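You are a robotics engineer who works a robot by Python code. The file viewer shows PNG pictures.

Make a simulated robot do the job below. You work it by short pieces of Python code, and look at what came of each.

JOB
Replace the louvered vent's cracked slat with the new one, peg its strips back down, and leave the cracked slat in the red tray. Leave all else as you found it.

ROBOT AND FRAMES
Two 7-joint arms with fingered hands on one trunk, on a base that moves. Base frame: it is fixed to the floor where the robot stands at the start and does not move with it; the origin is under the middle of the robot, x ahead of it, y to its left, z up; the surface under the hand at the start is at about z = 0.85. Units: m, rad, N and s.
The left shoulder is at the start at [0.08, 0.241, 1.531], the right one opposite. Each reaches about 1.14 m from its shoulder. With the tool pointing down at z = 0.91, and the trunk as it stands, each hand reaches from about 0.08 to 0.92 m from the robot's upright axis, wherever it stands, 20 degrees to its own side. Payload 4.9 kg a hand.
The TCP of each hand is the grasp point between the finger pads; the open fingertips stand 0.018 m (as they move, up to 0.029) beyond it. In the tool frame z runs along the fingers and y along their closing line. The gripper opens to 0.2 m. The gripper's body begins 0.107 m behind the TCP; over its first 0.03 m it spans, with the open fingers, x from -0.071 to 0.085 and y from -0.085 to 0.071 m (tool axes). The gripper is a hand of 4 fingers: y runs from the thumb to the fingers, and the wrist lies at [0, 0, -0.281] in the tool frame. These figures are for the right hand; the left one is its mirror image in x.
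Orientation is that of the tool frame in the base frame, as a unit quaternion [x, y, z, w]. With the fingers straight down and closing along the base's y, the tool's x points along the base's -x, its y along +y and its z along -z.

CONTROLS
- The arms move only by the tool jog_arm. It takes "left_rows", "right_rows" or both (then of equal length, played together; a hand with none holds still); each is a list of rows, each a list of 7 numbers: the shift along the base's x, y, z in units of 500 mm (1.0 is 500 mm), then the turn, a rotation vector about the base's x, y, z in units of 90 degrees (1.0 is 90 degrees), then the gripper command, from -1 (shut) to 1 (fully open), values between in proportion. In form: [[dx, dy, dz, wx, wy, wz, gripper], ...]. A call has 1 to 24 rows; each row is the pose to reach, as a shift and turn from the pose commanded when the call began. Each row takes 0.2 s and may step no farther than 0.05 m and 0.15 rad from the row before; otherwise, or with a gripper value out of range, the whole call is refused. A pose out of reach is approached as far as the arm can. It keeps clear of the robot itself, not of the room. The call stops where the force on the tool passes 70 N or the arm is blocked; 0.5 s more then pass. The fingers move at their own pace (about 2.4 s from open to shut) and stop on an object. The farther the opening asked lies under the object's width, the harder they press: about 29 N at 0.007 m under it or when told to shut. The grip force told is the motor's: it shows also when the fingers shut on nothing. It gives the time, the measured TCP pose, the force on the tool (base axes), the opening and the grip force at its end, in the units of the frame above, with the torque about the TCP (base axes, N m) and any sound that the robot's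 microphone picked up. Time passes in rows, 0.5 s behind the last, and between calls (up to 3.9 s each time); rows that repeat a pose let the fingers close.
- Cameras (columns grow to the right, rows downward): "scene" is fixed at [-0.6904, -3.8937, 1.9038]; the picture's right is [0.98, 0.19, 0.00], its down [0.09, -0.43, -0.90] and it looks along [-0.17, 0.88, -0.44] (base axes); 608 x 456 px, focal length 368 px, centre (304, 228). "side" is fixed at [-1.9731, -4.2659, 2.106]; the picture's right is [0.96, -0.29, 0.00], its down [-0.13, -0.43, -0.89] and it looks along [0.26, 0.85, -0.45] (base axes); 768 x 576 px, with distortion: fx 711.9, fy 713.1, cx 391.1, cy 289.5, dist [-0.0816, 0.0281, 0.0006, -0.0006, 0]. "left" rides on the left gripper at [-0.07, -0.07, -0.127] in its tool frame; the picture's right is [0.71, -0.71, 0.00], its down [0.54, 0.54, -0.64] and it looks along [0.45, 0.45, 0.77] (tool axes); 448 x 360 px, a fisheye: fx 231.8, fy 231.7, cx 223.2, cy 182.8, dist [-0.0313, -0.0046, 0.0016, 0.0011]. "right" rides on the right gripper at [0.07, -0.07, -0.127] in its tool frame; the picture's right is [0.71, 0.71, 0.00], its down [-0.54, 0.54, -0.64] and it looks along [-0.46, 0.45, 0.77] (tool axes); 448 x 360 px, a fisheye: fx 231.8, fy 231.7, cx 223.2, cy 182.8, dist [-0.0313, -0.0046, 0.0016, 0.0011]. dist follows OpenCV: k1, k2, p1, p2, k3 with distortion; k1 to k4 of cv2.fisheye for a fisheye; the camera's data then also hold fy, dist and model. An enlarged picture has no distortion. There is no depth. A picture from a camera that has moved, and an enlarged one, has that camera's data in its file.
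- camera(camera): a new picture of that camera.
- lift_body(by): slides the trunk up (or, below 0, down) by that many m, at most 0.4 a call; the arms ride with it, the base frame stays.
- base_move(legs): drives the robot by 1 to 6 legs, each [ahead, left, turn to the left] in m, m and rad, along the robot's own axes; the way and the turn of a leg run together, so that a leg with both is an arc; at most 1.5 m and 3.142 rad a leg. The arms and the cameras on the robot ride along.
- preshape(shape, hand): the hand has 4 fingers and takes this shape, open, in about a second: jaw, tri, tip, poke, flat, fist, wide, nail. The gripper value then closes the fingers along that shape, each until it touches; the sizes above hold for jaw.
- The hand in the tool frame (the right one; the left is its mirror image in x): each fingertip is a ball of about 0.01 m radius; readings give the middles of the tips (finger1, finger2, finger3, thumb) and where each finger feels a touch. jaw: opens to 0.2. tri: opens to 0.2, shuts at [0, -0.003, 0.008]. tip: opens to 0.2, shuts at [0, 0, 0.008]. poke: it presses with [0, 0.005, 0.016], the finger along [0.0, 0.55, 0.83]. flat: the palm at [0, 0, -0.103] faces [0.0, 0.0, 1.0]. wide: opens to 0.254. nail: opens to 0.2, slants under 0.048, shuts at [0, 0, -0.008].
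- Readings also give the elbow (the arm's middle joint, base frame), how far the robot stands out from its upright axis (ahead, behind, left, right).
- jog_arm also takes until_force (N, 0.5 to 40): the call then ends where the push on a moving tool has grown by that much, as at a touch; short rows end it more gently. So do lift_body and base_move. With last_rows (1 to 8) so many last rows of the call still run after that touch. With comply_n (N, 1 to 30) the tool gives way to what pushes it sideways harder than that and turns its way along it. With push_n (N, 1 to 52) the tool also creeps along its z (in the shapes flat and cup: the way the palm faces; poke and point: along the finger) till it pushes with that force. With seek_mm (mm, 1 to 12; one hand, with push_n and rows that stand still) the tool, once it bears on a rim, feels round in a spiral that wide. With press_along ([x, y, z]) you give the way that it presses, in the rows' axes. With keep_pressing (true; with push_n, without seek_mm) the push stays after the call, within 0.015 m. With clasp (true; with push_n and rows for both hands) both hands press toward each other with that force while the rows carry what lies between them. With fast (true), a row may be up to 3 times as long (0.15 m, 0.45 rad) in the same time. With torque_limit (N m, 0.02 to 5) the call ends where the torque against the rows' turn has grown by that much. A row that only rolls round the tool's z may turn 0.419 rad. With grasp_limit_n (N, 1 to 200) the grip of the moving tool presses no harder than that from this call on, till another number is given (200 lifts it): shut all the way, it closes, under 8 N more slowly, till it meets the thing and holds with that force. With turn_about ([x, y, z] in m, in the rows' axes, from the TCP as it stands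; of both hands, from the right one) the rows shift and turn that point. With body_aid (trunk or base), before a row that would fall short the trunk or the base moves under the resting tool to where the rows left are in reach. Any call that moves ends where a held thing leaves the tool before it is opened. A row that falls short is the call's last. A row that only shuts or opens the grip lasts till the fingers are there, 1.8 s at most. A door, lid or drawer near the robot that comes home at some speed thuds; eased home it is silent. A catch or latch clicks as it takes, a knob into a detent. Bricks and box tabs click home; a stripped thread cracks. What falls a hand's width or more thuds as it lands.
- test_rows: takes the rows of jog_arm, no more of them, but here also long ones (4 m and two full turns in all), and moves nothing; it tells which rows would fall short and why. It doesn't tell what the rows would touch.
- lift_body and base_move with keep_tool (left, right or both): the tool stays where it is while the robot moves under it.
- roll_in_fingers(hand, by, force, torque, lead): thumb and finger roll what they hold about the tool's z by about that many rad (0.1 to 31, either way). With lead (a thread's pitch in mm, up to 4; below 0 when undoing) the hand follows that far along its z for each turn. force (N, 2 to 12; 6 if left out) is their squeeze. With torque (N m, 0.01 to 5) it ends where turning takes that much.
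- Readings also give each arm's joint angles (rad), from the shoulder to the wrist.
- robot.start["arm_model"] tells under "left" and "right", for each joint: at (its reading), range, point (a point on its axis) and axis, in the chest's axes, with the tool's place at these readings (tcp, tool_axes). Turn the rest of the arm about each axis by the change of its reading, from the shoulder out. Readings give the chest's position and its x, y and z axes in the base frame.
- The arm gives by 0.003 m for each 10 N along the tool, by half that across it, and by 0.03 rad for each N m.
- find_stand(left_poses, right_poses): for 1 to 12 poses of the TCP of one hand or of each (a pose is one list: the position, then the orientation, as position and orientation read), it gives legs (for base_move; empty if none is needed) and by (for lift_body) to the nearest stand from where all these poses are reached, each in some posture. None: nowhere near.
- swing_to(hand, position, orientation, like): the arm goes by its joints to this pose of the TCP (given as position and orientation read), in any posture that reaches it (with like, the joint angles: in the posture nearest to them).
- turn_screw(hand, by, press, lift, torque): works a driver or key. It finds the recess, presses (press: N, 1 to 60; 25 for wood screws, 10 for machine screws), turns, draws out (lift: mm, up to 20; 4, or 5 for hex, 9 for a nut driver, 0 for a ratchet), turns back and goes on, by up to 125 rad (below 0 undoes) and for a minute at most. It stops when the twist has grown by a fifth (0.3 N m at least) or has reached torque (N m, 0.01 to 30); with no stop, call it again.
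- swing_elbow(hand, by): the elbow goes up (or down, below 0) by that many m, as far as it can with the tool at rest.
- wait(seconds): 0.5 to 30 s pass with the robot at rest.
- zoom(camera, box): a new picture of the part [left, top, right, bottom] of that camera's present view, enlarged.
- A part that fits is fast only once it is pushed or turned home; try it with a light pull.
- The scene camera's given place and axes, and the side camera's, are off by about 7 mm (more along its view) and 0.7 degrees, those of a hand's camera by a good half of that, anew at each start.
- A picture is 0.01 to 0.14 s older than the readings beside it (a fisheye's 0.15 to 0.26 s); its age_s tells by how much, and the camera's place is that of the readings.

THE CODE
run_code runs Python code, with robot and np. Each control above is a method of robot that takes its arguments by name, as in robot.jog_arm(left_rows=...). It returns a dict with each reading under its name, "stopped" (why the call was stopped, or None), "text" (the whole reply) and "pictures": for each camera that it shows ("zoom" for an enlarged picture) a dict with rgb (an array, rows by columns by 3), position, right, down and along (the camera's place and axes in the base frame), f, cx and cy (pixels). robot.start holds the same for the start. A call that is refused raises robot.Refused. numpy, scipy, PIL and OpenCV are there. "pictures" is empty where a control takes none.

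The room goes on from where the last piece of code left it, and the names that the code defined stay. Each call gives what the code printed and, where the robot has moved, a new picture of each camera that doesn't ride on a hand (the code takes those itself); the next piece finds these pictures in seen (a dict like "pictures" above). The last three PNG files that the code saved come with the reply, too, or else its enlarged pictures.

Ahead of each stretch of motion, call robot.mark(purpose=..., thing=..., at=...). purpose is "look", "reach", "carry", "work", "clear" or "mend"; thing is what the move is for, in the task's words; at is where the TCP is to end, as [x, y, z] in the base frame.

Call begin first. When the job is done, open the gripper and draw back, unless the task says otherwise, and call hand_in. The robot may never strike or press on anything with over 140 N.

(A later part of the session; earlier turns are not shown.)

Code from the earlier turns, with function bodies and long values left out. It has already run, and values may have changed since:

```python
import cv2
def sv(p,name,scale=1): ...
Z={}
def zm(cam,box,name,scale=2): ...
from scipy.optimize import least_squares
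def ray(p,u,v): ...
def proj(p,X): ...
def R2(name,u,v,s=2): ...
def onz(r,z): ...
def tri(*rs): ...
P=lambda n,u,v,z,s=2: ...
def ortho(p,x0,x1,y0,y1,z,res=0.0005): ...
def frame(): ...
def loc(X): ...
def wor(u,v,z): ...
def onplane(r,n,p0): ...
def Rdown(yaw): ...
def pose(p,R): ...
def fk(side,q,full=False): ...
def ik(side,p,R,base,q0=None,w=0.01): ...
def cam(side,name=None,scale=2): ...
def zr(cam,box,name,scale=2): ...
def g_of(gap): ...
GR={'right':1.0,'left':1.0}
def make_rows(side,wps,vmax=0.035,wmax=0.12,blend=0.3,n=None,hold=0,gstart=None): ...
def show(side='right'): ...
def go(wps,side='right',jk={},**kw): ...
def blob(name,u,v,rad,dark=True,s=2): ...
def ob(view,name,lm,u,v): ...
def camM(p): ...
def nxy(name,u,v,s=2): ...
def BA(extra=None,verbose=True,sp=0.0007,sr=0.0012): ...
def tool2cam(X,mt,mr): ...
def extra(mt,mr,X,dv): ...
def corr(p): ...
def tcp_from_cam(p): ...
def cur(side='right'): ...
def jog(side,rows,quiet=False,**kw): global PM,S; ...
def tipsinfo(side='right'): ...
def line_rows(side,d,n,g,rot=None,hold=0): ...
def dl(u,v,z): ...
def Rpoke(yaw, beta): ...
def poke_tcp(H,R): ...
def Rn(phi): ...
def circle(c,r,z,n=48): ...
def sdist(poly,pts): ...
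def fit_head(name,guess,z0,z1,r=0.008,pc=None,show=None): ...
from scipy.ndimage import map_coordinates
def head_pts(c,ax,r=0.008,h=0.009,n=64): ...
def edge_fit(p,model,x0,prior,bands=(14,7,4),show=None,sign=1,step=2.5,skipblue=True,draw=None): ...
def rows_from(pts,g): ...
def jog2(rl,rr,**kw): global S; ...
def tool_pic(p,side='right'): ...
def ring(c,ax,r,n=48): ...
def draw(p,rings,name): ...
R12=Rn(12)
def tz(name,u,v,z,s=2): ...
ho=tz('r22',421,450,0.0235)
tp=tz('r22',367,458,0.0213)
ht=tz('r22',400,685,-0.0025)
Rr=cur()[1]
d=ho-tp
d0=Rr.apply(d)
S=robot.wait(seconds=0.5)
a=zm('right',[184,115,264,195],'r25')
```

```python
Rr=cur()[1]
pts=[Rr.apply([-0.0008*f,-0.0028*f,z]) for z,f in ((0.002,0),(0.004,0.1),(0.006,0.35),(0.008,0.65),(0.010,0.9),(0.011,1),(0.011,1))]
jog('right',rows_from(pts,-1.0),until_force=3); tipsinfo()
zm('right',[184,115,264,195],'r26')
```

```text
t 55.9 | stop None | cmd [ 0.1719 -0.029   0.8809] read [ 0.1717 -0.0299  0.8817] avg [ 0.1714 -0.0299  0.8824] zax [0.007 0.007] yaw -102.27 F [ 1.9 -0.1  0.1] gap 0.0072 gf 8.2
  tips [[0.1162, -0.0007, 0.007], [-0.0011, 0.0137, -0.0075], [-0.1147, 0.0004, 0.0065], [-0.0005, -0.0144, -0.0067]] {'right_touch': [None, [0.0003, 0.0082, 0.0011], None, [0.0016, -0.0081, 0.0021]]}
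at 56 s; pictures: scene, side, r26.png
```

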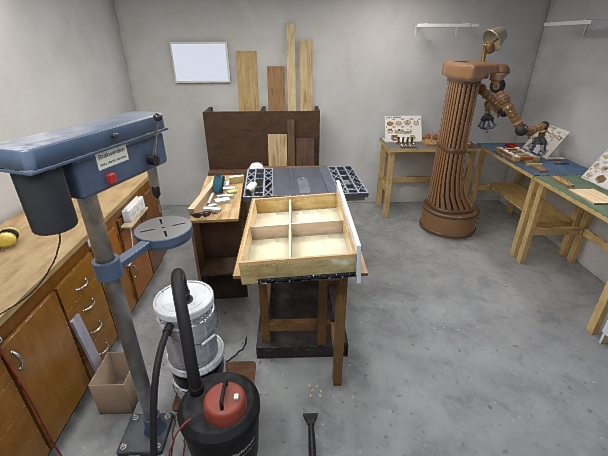

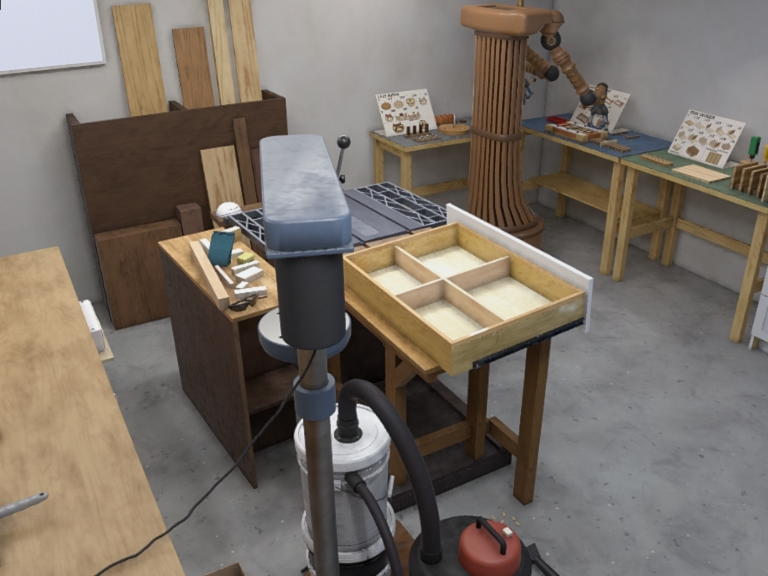

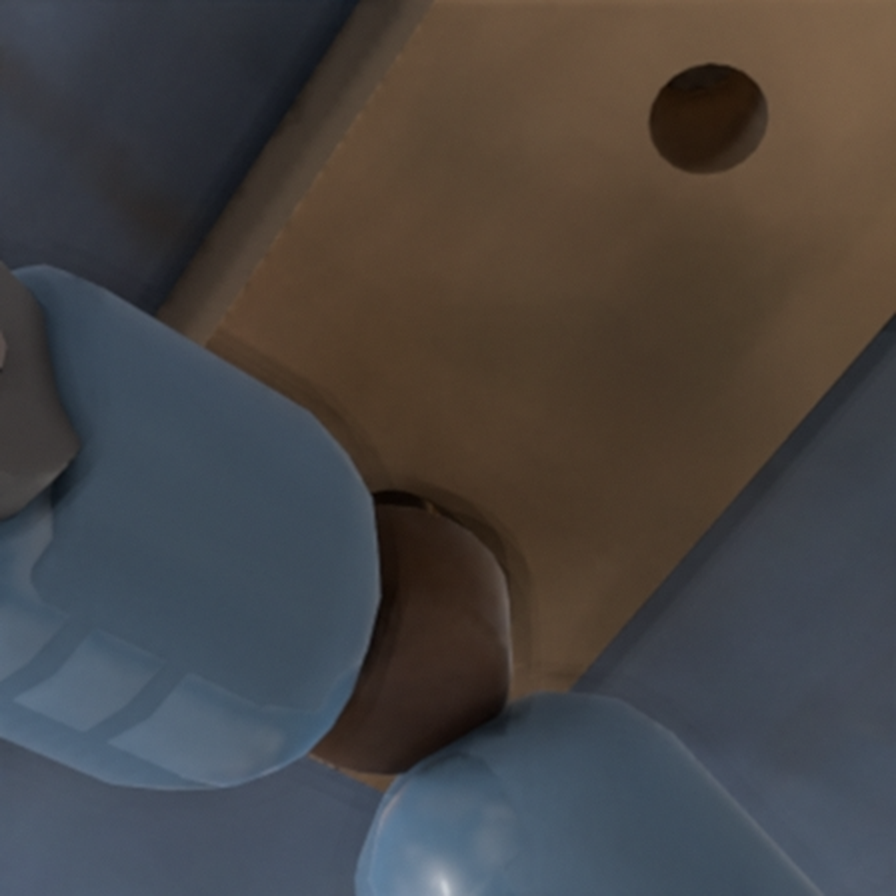

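```python
G26=g_of(0.026)
jog('right',rows_from([dl(0,0,-0.002),dl(0,0,-0.004)],-1.0)+rows_from([dl(0,0,-0.004)],G26))
robot.mark(purpose='reach',thing='far middle peg',at=list(wor(0.0797,0.003,0.902)))
p,R=cur(); l=loc(p)
go([(wor(l[0],l[1],0.925),R12),(wor(0.0797,0.003,0.93),Rn(0)),(wor(0.0797,0.003,0.910),Rn(0))],hold=1,vmax=0.03); tipsinfo()
def top_fit(name,guess,ztop,show=None):
    """head's top rim, from its far half (the side away from the camera)"""
    p=corr(Z[name])
    x,k,e=edge_fit(p,lambda x:head_pts(np.array([x[0],x[1],ztop]),np.array([x[2],x[3],1.0]),h=0.0088),np.r_[guess[:2],0,0],[0.004,0.004,0.01,0.01],bands=(30,14,6,3),show=show)
    return np.array([x[0],x[1],ztop]),k,e
def look_peg(name,guess,ztop):
    zm('right',[184,115,264,195],name)
    X,k,e=top_fit(name,guess,ztop,show=name+'.png'); tc=tcp_from_cam(Z[name])[0]
    print('peg',loc(X),'tcp',loc(tc),'rel',loc(X)-loc(tc),k,round(e,2)); return X-tc
rel=look_peg('r27',wor(0.0797,0.003,0),0.9096); cam('right','R27')
```

```text
t 57.7 | stop None | cmd [ 0.1719 -0.029   0.8769] read [ 0.172  -0.0287  0.8775] avg [ 0.1718 -0.0289  0.8778] zax [0.006 0.009] yaw -102.27 F [ 0.3 -0.1  0.3] gap 0.0254 gf 0.0
t 59.5 | stop None | cmd [0.0797 0.003  0.91  ] read [0.0794 0.0031 0.9094] avg [0.0793 0.0031 0.9098] zax [-0.003 -0.002] yaw -89.93 F [ 0.1 -0.9  1. ] gap 0.0254 gf 0.1
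  tips [[0.1451, 0.0001, -0.0127], [0.0001, 0.023, -0.008], [-0.1465, 0.0009, -0.0126], [0.0002, -0.024, -0.0069]] {}
peg [0.0793 0.0053 0.9096] tcp [0.0791 0.0032 0.9103] rel [ 0.0002  0.0021 -0.0007] 125 0.62
at 60 s; pictures: scene, side, r27.png, R27.png
```

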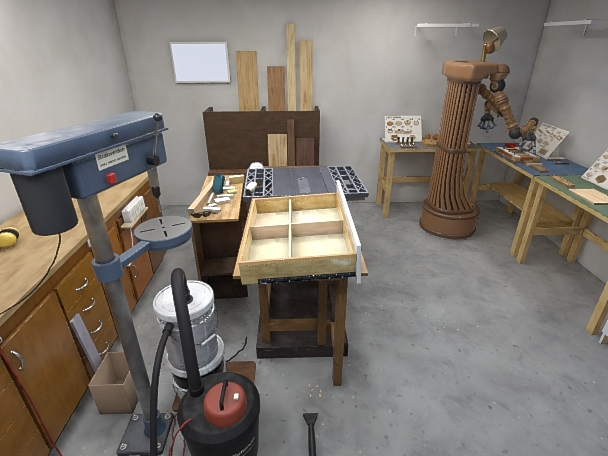

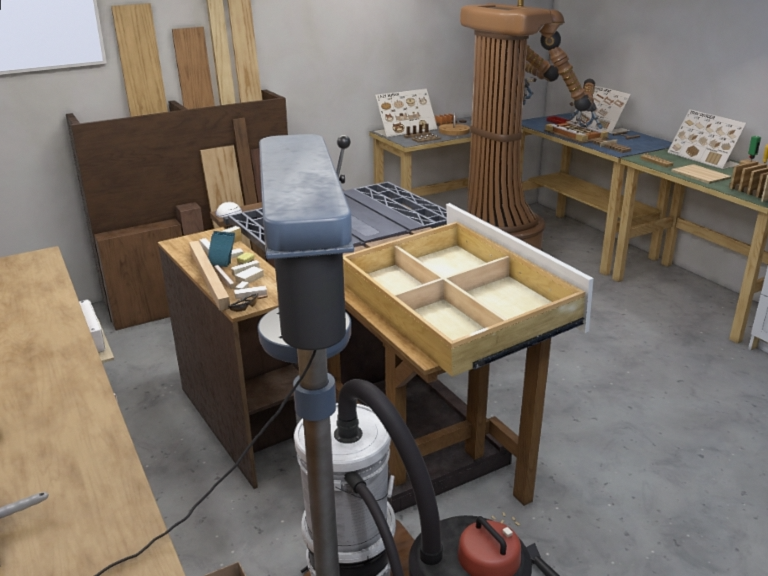

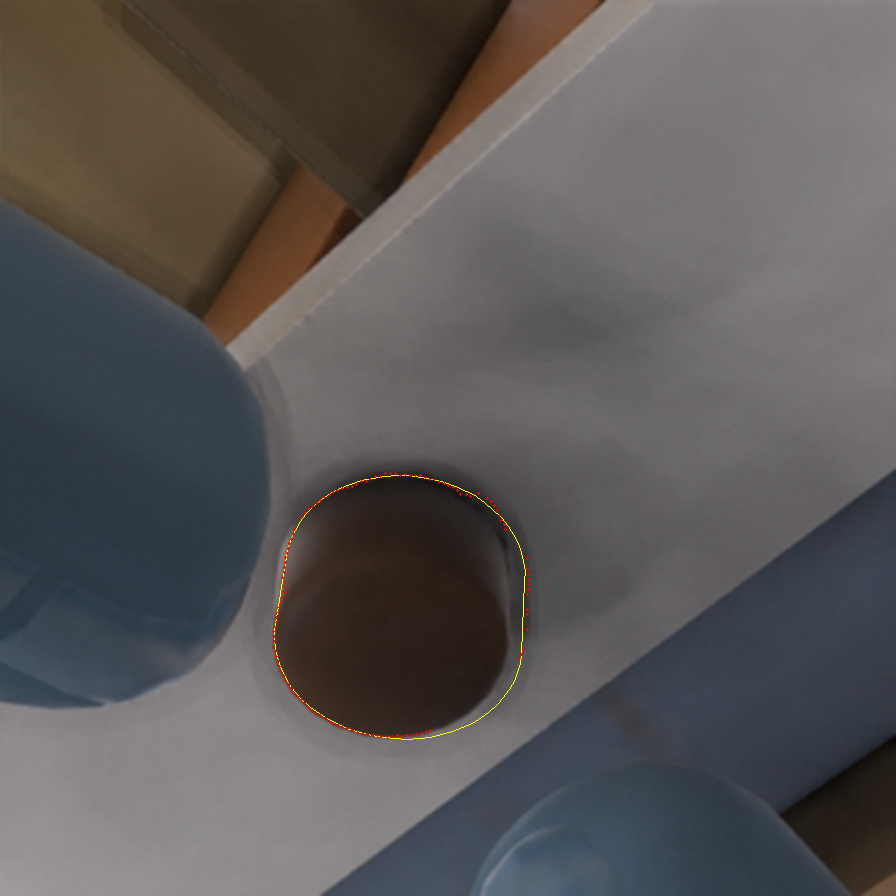

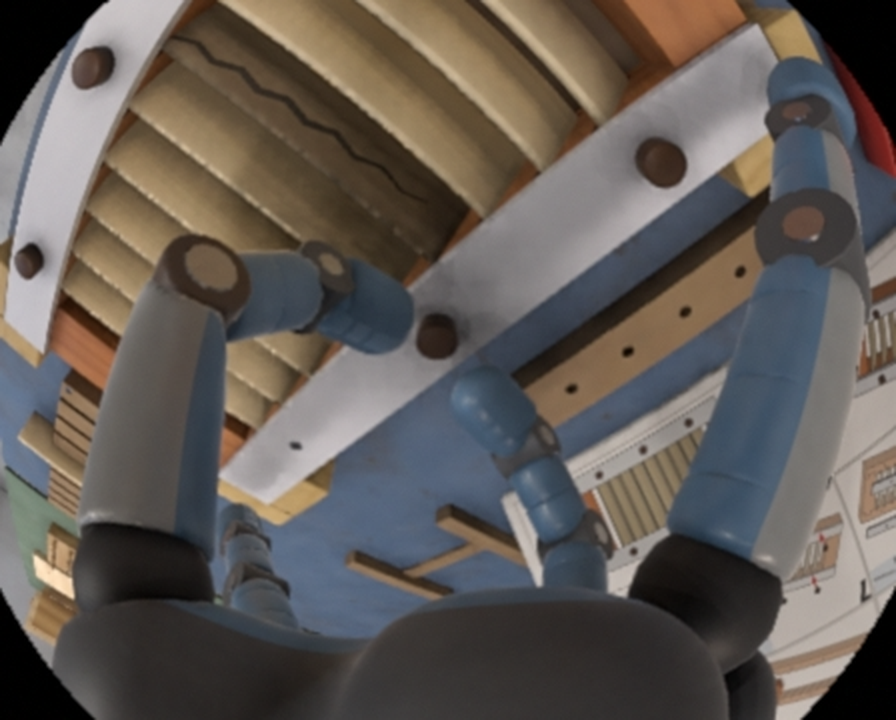

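```python
def top_fit(name,guess,ztop,show=None,pc=None,r=0.0078):
    p=pc or corr(Z[name]); im=cv2.GaussianBlur(p['rgb'].astype(np.float32),(0,0),0.9); L=np.log(im[...,1]*0.5+im[...,2]*0.5+8)
    blue=cv2.dilate((im[...,2]>im[...,0]*1.25).astype(np.uint8),np.ones((7,7)))
    c=np.array([guess[0],guess[1],ztop-0.0007]); v=c-p['position']; a0=np.arctan2(v[1],v[0]); a=a0+np.radians(np.linspace(-85,85,60))
    mk=lambda c,rr=r: np.stack([c[0]+rr*np.cos(a),c[1]+rr*np.sin(a),np.full(len(a),ztop-0.0007)],1)
    for b in (0.004,0.002,0.001,0.0006):
        rs=r+np.linspace(-b,b,81); uv=np.stack([proj(p,mk(c,rr)) for rr in rs],1)
        val=map_coordinates(L,[uv[...,1],uv[...,0]],order=1,mode='nearest'); g=np.gradient(val,axis=1); k=g.argmax(1)
        e=uv[np.arange(len(a)),k]; ok=(k>0)&(k<80)&(map_coordinates(blue,[e[:,1],e[:,0]],order=0,mode='nearest')==0)
        q=np.stack([c[0]+rs[k]*np.cos(a),c[1]+rs[k]*np.sin(a)],1)[ok]
        s=least_squares(lambda x:np.linalg.norm(q-x,axis=1)-r,c[:2],loss='cauchy',f_scale=b/6,x_scale=0.001); c[:2]=s.x
    if show:
        draw(p,[circle(c,r,ztop-0.0007)],show)
    return np.array([c[0],c[1],ztop]),int(ok.sum()),float(np.median(np.abs(s.fun)))*1000
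for n,g in (('r6_a',wor(0.08,-0.097,0)),('r27',wor(0.08,0.004,0))):
    X,k,e=top_fit(n,g,0.9096,show='ov.png'); tc=tcp_from_cam(Z[n])[0]; print(loc(X),loc(X)-loc(tc),k,e)
rel=X-tc
def sink(rel,zs,force=2.5):
    d0=np.array([rel[0],rel[1],0]); return jog('right',rows_from([d0+dl(0,0,-z) for z in zs],GR['right']),until_force=force)
sink(rel,(0.003,0.006,0.008,0.010,0.012,0.014))
robot.mark(purpose='work',thing='far middle peg',at=list(wor(0.0797,0.004,0.935)))
jog('right',[[0,0,0,0,0,0,-1.0]]*3,grasp_limit_n=18); tipsinfo(); print(S['right_ft_torque'])
zm('side',[568,110,608,140],'s28',1.5)
```

```text
[ 0.0808 -0.0973  0.9096] [ 0.0016 -0.0006  0.0072] 60 0.04013323824750238
[0.0787 0.0054 0.9096] [-0.0004  0.0022 -0.0007] 60 0.13189475704718406
t 61.3 | stop stopped in row 6 (right hand): the force on the tool changed by as much as was asked; the commanded pose now lies on the row's line, as far along as the tool got | cmd [0.0793 0.0052 0.896 ] read [0.0798 0.0058 0.9004] avg [0.0798 0.0055 0.9013] zax [-0.003 -0.002] yaw -89.93 F [-0.9  0.   1.1] gap 0.0262 gf 0.1
t 62.6 | stop None | cmd [0.0798 0.0055 0.9013] read [0.0795 0.0063 0.9011] avg [0.0789 0.0058 0.9017] zax [-0.004 -0.001] yaw -89.93 F [1.1 0.4 2.7] gap 0.0121 gf 17.9
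  tips [[0.1391, 0.0008, -0.0083], [-0.0006, 0.0158, -0.0096], [-0.1394, -0.0001, -0.0065], [-0.0003, -0.0134, -0.0091]] {'left_mean force': [-0.17, 0.07, -0.13], 'right_mean force': [0.59, 0.21, 2.24], 'right_touch': [[0.139, -0.0002, 0.0011], [-0.0026, 0.0095, -0.0037], [-0.1388, -0.0005, 0.0011], [-0.0021, -0.0061, -0.0054]]}
[0.01, -0.04, -0.03]
at 63 s; pictures: scene, side, ov.png, s28.png
```

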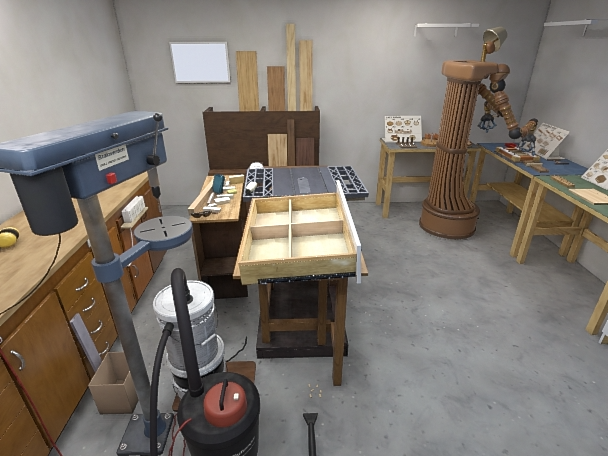

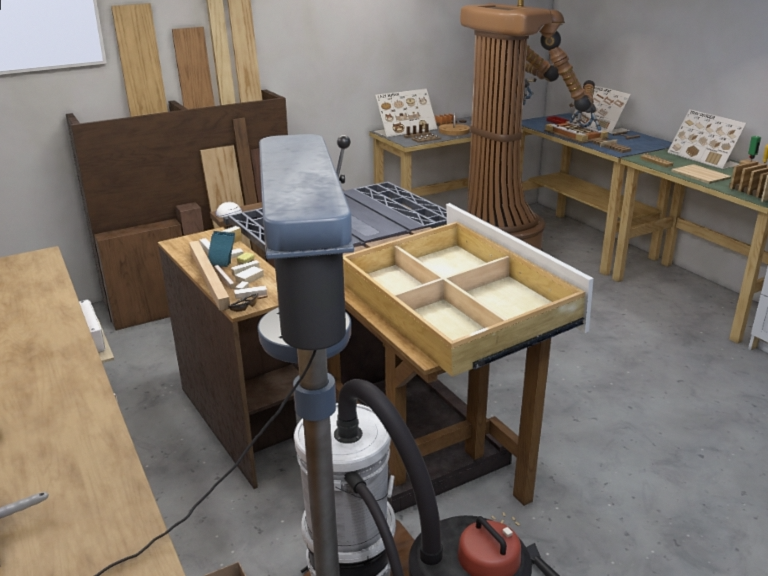

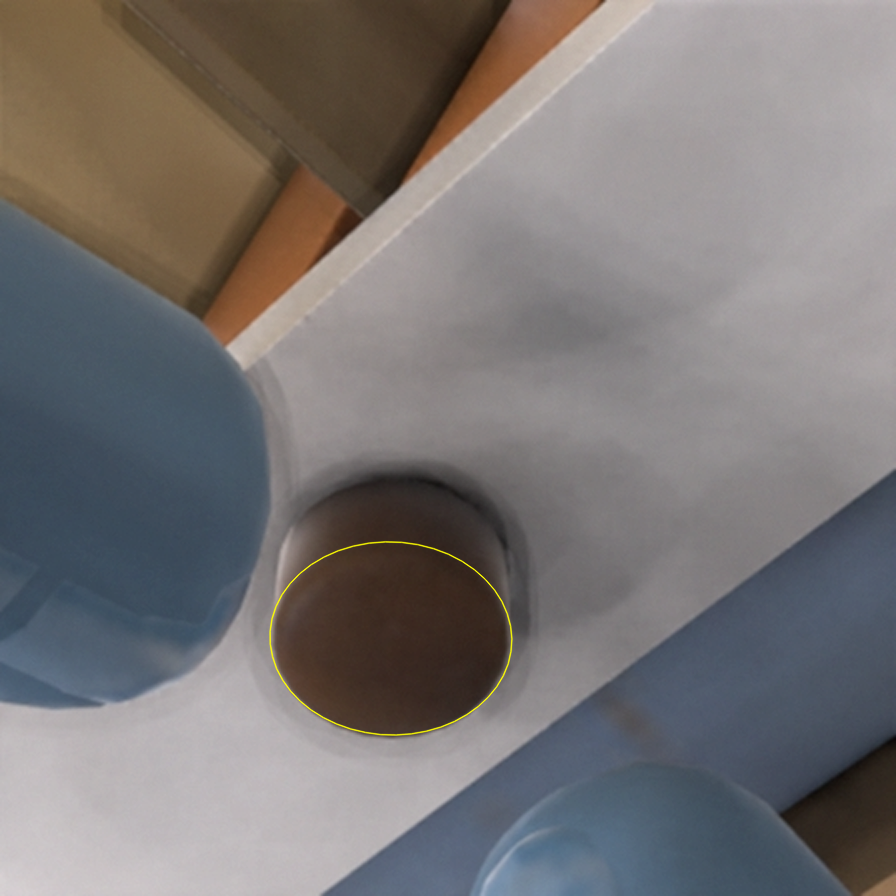

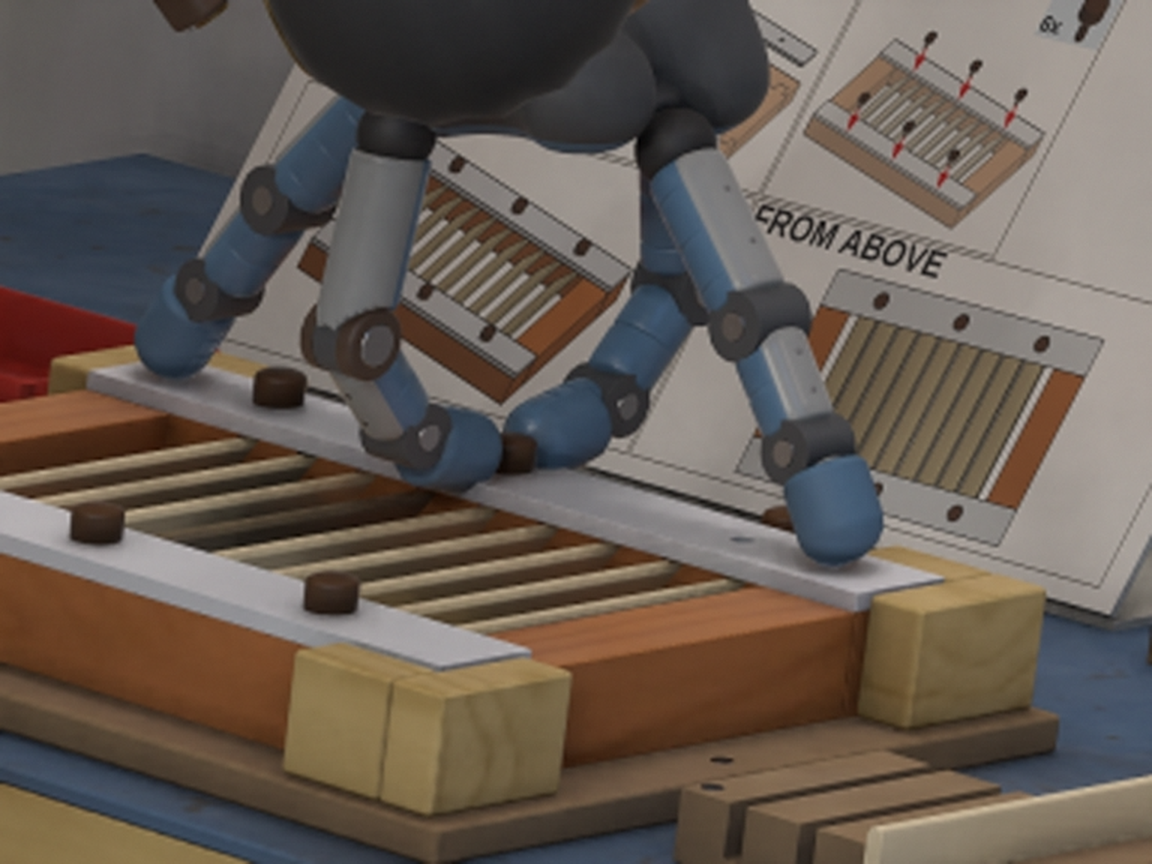

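```python
robot.mark(purpose='mend',thing='far middle peg',at=list(wor(0.0807,0.0035,0.9015)))
d0=dl(0.0012,-0.0022,0)
jog('right',rows_from([d0*0],g_of(0.023))+rows_from([d0,d0],g_of(0.023))+rows_from([d0]*3,-1.0)); tipsinfo()
robot.mark(purpose='work',thing='far middle peg',at=list(wor(0.0807,0.0035,0.935)))
jog('right',line_rows('right',dl(0,0,0.008),4,-1.0,hold=1)); tipsinfo(); print(S['right_ft_torque'])
zm('side',[568,110,608,140],'s29',1.5); zm('right',[184,115,264,195],'r29')
```

```text
t 65.1 | stop None | cmd [0.081  0.0033 0.9013] read [0.0805 0.0041 0.9018] avg [0.0798 0.0042 0.9009] zax [-0.004 -0.001] yaw -89.93 F [-0.8  0.9  1.2] gap 0.0116 gf 15.5
  tips [[0.1392, -0.0003, -0.0069], [0.0, 0.0147, -0.0091], [-0.1377, 0.0003, -0.0067], [-0.0003, -0.0141, -0.0093]] {'left_mean force': [-0.26, 0.1, -0.01], 'right_mean force': [-0.9, 0.24, 2.22], 'right_touch': [[0.1394, -0.0002, 0.0011], [-0.0003, 0.0083, -0.0056], [-0.1386, -0.0009, 0.0012], [-0.0012, -0.0077, -0.0077]]}
t 66.5 | stop None | cmd [0.081  0.0033 0.9093] read [0.0808 0.0026 0.9102] avg [0.0808 0.0032 0.9104] zax [-0.003 -0.002] yaw -89.93 F [-0.2 -0.9  2.2] gap 0.0073 gf 18.2
  tips [[0.1253, 0.0005, 0.0018], [0.0, 0.0141, -0.0073], [-0.1217, -0.0003, 0.0025], [0.0007, -0.0129, -0.0081]] {'right_touch': [[0.125, 0.0, 0.0103], [-0.0018, 0.0077, 0.0001], [-0.1221, 0.0004, 0.0112], [-0.0021, -0.0079, 0.0008]]}
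[-0.09, -0.02, 0.0]
at 67 s; pictures: scene, side, s29.png, r29.png
```

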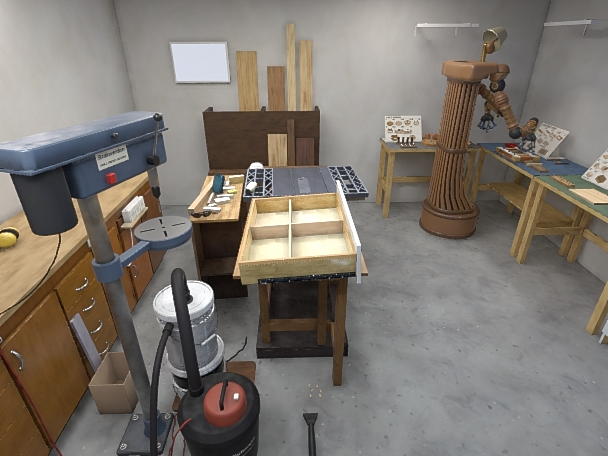

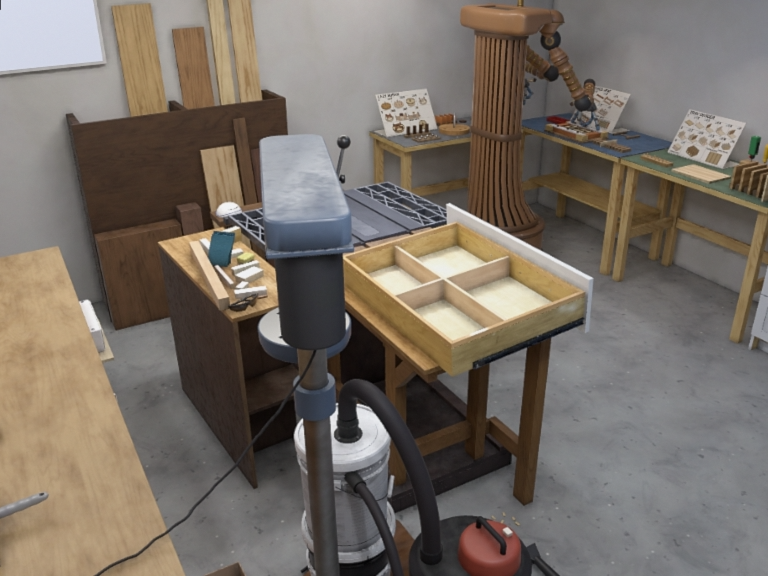

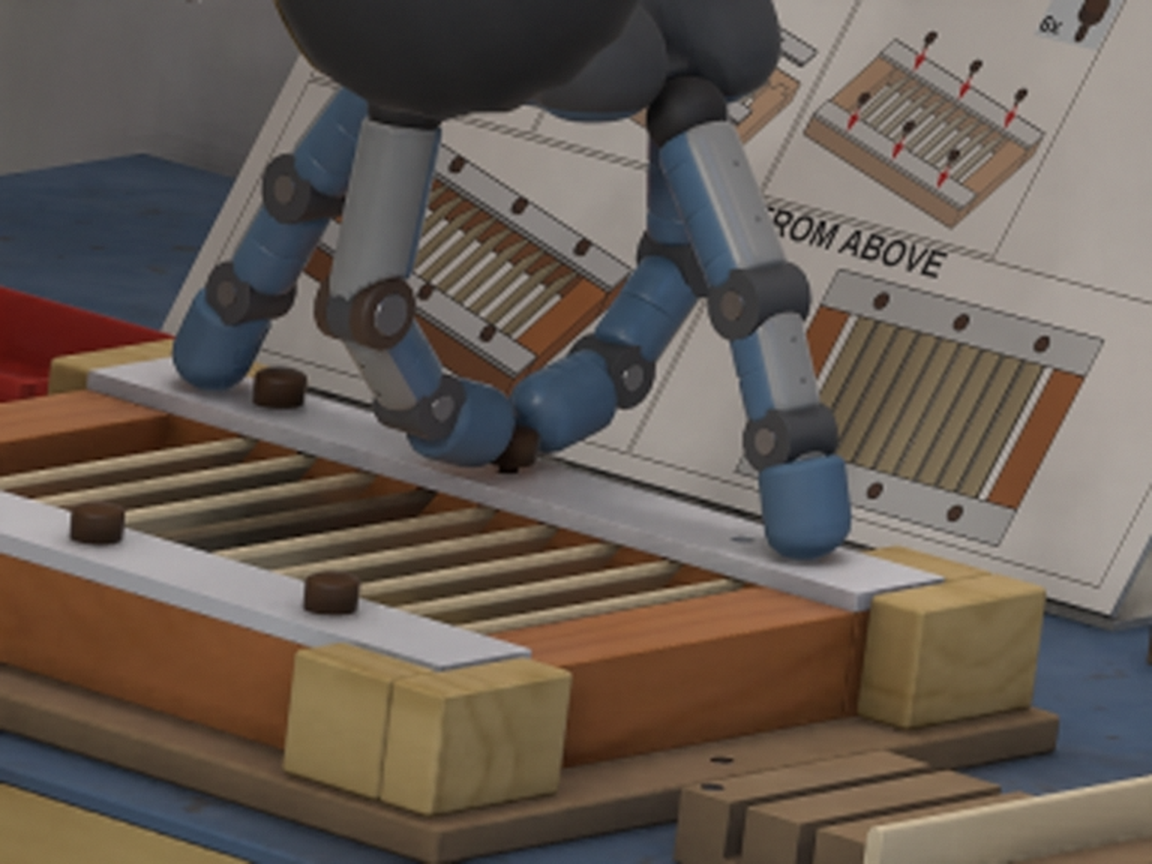

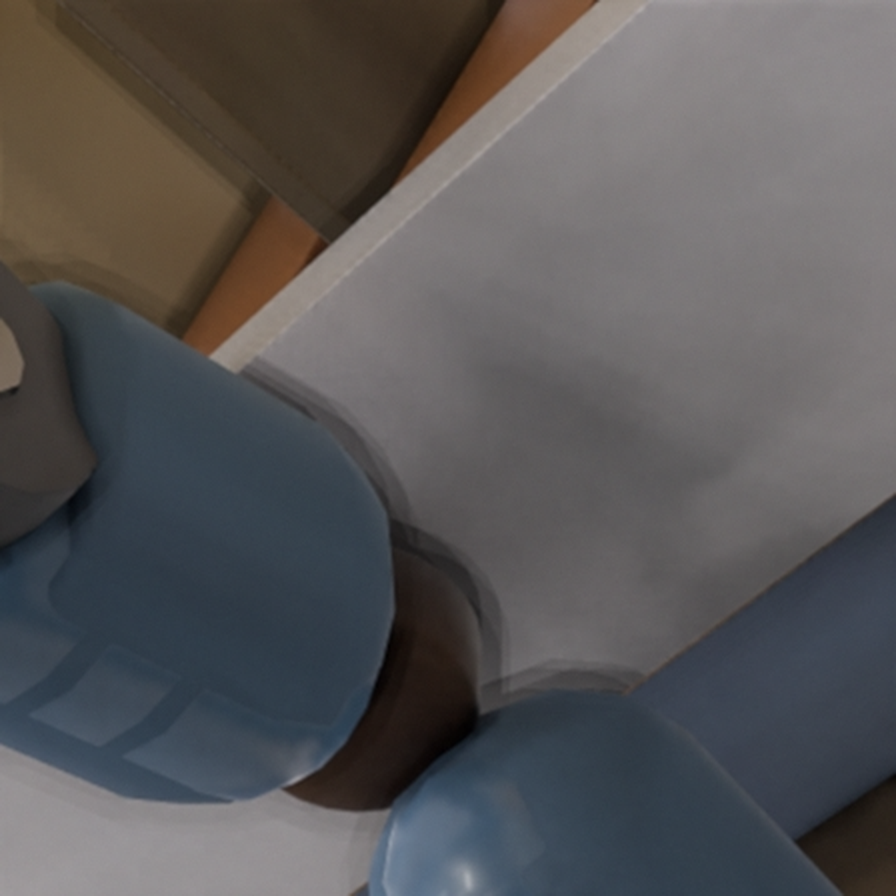

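```python
jog('right',line_rows('right',dl(0,0,0.008),4,-1.0,hold=1)); tipsinfo(); print(S['right_ft_torque'])
zm('side',[568,110,608,140],'s30',1.5)
```

```text
t 68.1 | stop stopped in row 5 (right hand): the held thing left the tool; the commanded pose is now the measured one | cmd [0.081  0.0033 0.9173] read [0.08   0.0033 0.9193] avg [0.0795 0.0033 0.9193] zax [-0.004 -0.001] yaw -89.93 F [-0.8  1.8  3.7] gap 0.0002 gf 15.0
  tips [[0.1446, -0.0006, -0.0125], [-0.0003, 0.0076, -0.0082], [-0.1449, 0.0001, -0.0115], [-0.0001, -0.0066, -0.008]] {}
[0.02, 0.0, -0.03]
at 68 s; pictures: scene, side, s30.png
```

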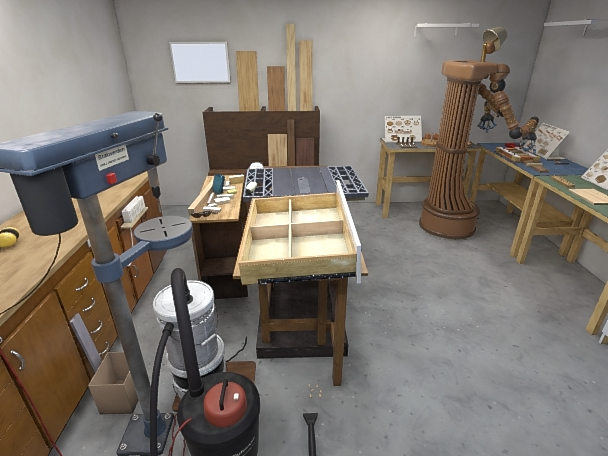

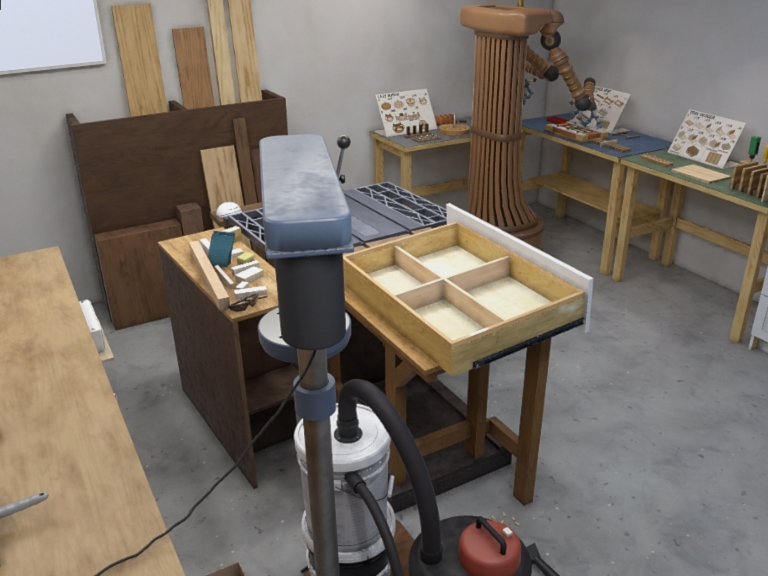

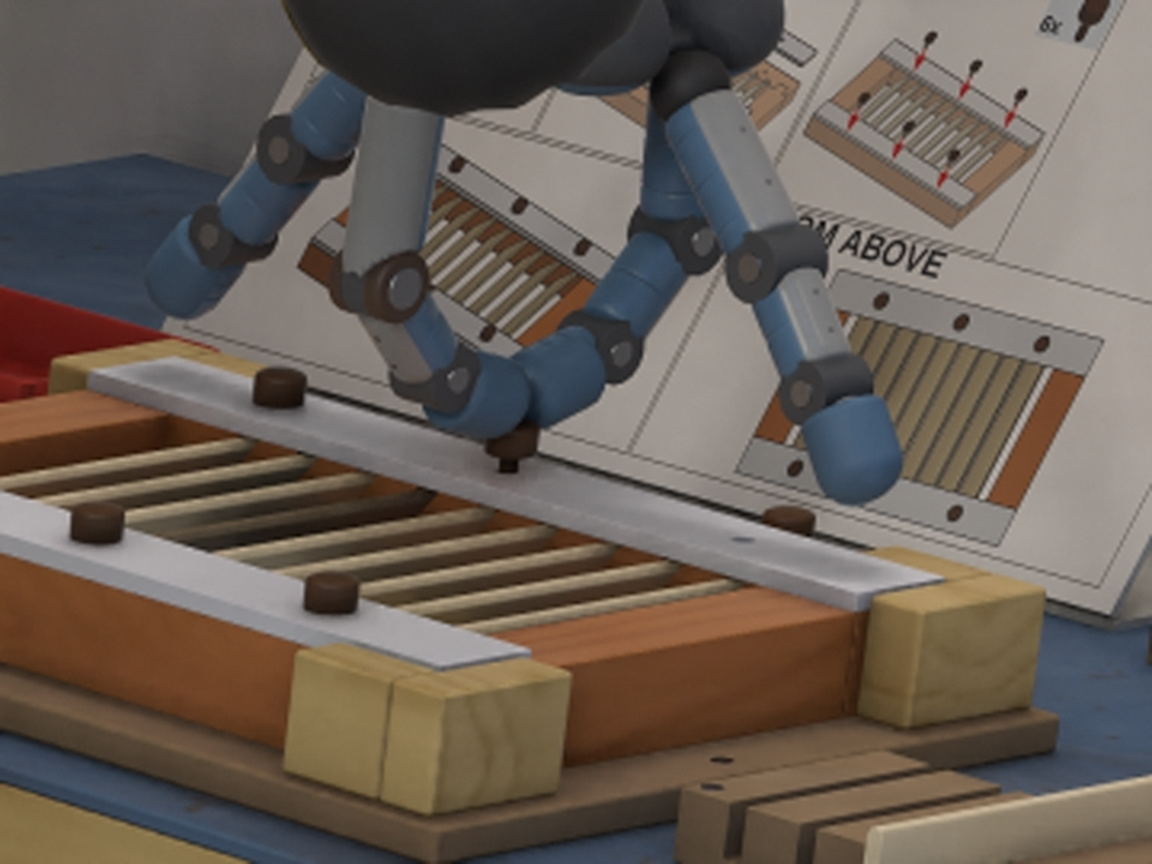

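```python
robot.mark(purpose='mend',thing='far middle peg',at=list(wor(0.0805,0.003,0.9025)))
p,R=cur(); d0=wor(0.0803,0.003,0.9025)-p
jog('right',rows_from([d0*0],G26)+rows_from([d0*0.4,d0*0.8,d0,d0,d0],G26)); tipsinfo()
zm('right',[184,125,264,205],'r31')
def head_fit(name,guess,ztop,show=None):
    """top rim with free depth from its apparent size"""
    X,k,e=top_fit(name,guess,ztop,show=show); return X,k,e
for zt in (0.9135,0.9145,0.9155):
    X,k,e=top_fit('r31',wor(0.0803,0.003,0),zt,show='ov.png'); tc=tcp_from_cam(Z['r31'])[0]; print(loc(X),loc(X)-loc(tc),k,e)
zm('side',[568,110,608,140],'s31',1.5)
```

```text
t 70.5 | stop None | cmd [0.0803 0.003  0.9025] read [0.0813 0.0031 0.901 ] avg [0.0805 0.0029 0.9019] zax [-0.003 -0.002] yaw -89.93 F [-0.1  0.3  0.4] gap 0.026 gf 0.0
  tips [[0.1431, 0.0003, -0.0111], [-0.0007, 0.0224, -0.0075], [-0.1459, 0.0005, -0.0129], [0.0003, -0.0218, -0.0084]] {'left_mean force': [0.38, -0.05, -0.14], 'right_mean force': [-0.12, -0.5, 0.45]}
[ 0.081  -0.0014  0.9135] [ 0.0012 -0.0042  0.0108] 60 0.04537712488197291
[ 0.0804 -0.0007  0.9145] [ 0.0006 -0.0034  0.0118] 60 0.05237673941279296
[0.0797 0.     0.9155] [-0.0001 -0.0027  0.0128] 60 0.05051288340394717
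at 71 s; pictures: scene, side, r31.png, ov.png, s31.png
```

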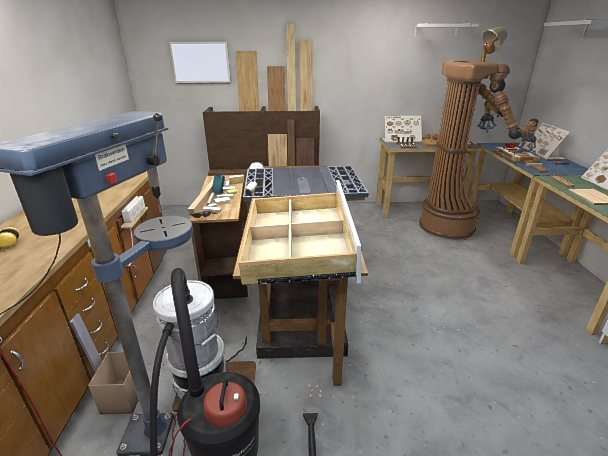

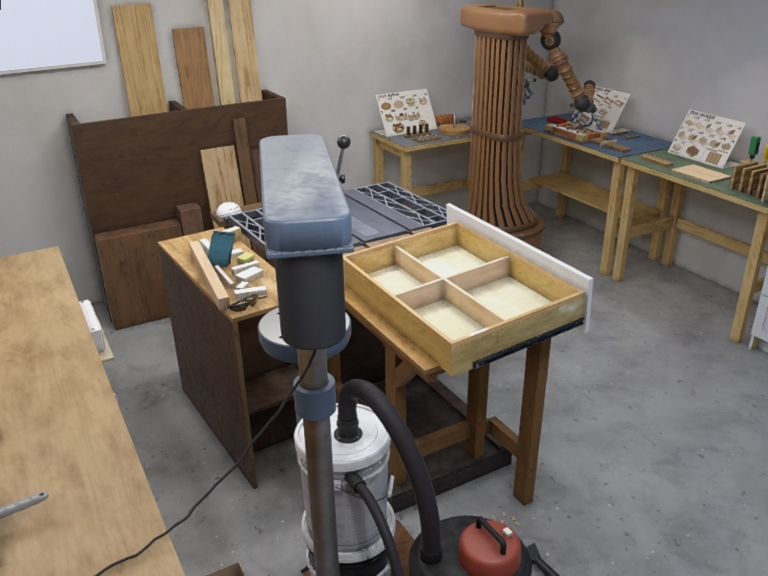

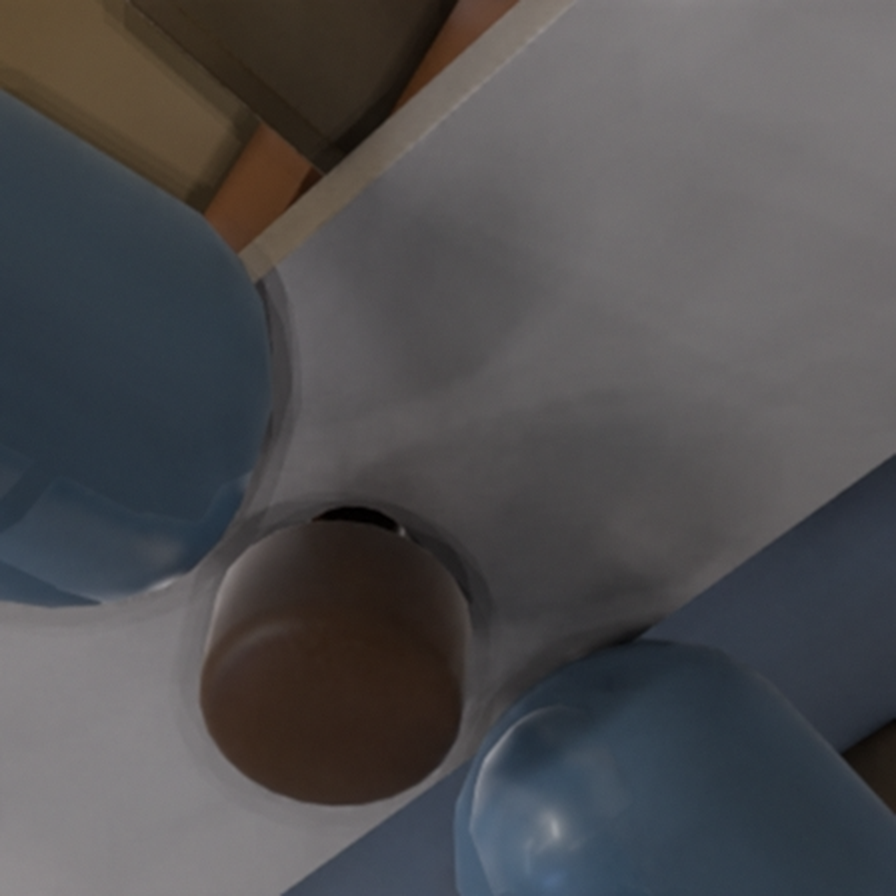

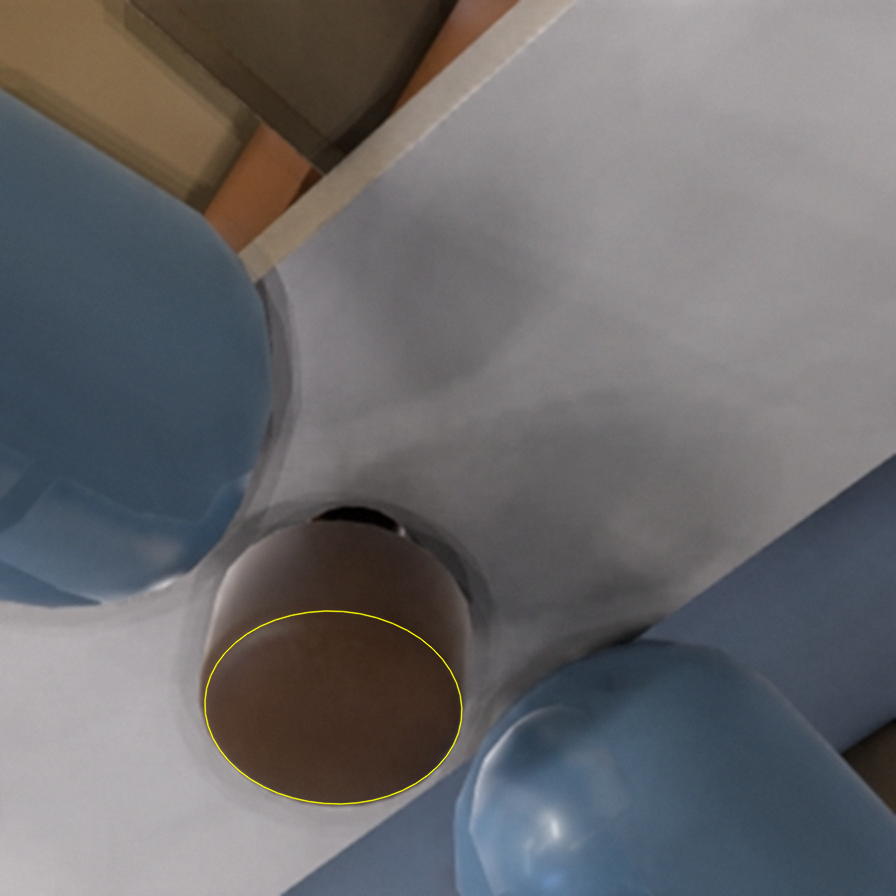

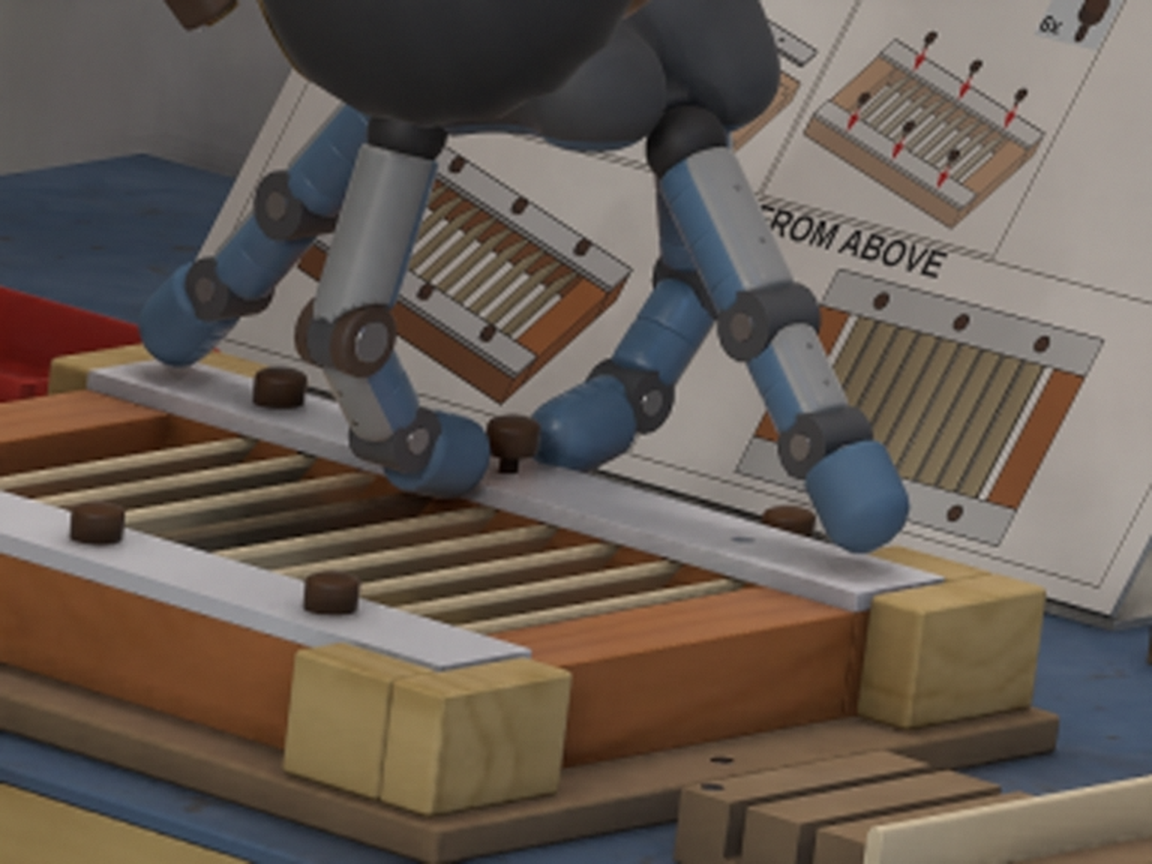

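```python
def top_edges(name,guess,ztop,r=0.0079,pc=None):
    p=pc or corr(Z[name]); X,k,e=top_fit(name,guess,ztop,r=r,pc=p)
    im=cv2.GaussianBlur(p['rgb'].astype(np.float32),(0,0),0.9); L=im[...,1]*0.5+im[...,2]*0.5
    blue=cv2.dilate((im[...,2]>im[...,0]*1.25).astype(np.uint8),np.ones((7,7)))
    v=X-p['position']; a=np.arctan2(v[1],v[0])+np.radians(np.linspace(-88,88,90))
    rs=r+np.linspace(-0.0006,0.0006,61)
    uv=np.stack([proj(p,np.stack([X[0]+rr*np.cos(a),X[1]+rr*np.sin(a),np.full(len(a),ztop-0.0007)],1)) for rr in rs],1)
    val=map_coordinates(L,[uv[...,1],uv[...,0]],order=3,mode='nearest'); k=np.gradient(val,axis=1).argmax(1); e=uv[np.arange(len(a)),k]
    ok=(k>0)&(k<60)&(map_coordinates(blue,[e[:,1],e[:,0]],order=0,mode='nearest')==0)
    return p,X,e[ok]
def top3(name,guess,ztop,r=None,pc=None):
    p,X,e=top_edges(name,guess,ztop,pc=pc); rays=np.array([ray(p,*q)[1] for q in e]); o=p['position']
    def res(c,z,rr):
        q=o+rays*((z-0.0007-o[2])/rays[:,2])[:,None]; return (np.linalg.norm(q[:,:2]-c,axis=1)-rr)*1000
    if r is None:
        s=least_squares(lambda x:res(x[:2],ztop,x[2]),np.r_[X[:2],0.008],loss='cauchy',f_scale=0.05,x_scale=0.001); return np.r_[s.x[:2],ztop],s.x[2]
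    s=least_squares(lambda x:res(x[:2],x[2],r),X,loss='cauchy',f_scale=0.05,x_scale=0.001); return s.x,r
for n,g,zt in (('r6_a',wor(0.08,-0.097,0),0.9096),('r16',wor(0.08,-0.098,0),0.9108),('r27',wor(0.08,0.004,0),0.9096),('r31',wor(0.08,0.0,0),0.9145),('r5_a',wor(0.08,-0.097,0),0.9096)):
    X,r=top3(n,g,zt); tc=tcp_from_cam(Z[n])[0]; X2,_=top3(n,g,zt,r=0.0079); print(n,loc(X)-loc(tc),r,loc(X2)-loc(tc))
```

```text
r6_a [ 0.0017 -0.0008  0.0072] 0.007757996977451659 [ 0.0029 -0.0021  0.0051]
r16 [-0.0002 -0.0003  0.0084] 0.0076496450505098195 [ 0.0009 -0.0033  0.0046]
r27 [-0.0001  0.0018 -0.0007] 0.007463560724353824 [ 0.0037 -0.0024 -0.0081]
r31 [ 0.0007 -0.0035  0.0118] 0.007791209013889626 [ 0.0016 -0.0046  0.0102]
r5_a [ 0.0004  0.0003 -0.0351] 0.0076680732075539715 [ 0.0024 -0.0019 -0.04  ]
at 71 s; pictures: none, as the robot has not moved
```

```python
d0=dl(-0.0005,-0.002,0)
robot.mark(purpose='work',thing='far middle peg',at=list(wor(0.08,0.001,0.935)))
jog('right',rows_from([d0],G26)+rows_from([d0]*3,-1.0),grasp_limit_n=14); tipsinfo()
jog('right',rows_from([dl(0,0,z) for z in (0.002,0.005,0.008,0.011,0.014,0.018,0.023,0.028,0.030,0.030)],-1.0)); tipsinfo()
zm('side',[568,110,608,140],'s32',1.5); zm('right',[184,115,264,195],'r32')
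```

```text
t 71.9 | stop None | cmd [0.0798 0.001  0.9025] read [0.0813 0.0026 0.9013] avg [0.0805 0.0019 0.9014] zax [-0.006  0.001] yaw -89.93 F [-0.8  0.7  2.9] gap 0.0129 gf 14.0
  tips [[0.1391, 0.0008, -0.0056], [-0.0002, 0.0156, -0.0088], [-0.1396, 0.0004, -0.0069], [0.0001, -0.015, -0.0097]] {'left_mean force': [0.05, -0.11, 0.06], 'right_mean force': [-0.38, -0.04, 2.26], 'right_touch': [[0.1392, 0.0005, 0.0012], [-0.0008, 0.0086, -0.0094], [-0.139, 0.0002, 0.0015], [-0.0015, -0.0087, -0.0087]]}
t 74.4 | stop None | cmd [0.0798 0.001  0.9325] read [0.0806 0.0019 0.9296] avg [0.0805 0.001  0.9298] zax [-0.006 -0.002] yaw -90.09 F [-0.4 -0.6  0.2] gap 0.0129 gf 6.5
  tips [[0.1309, 0.0, -0.0004], [-0.0002, 0.0166, -0.0092], [-0.1163, -0.0002, 0.0061], [0.0004, -0.0148, -0.0083]] {'right_touch': [None, [-0.0002, 0.0079, -0.008], None, [-0.0008, -0.0086, -0.0089]]}
at 74 s; pictures: scene, side, s32.png, r32.png
```

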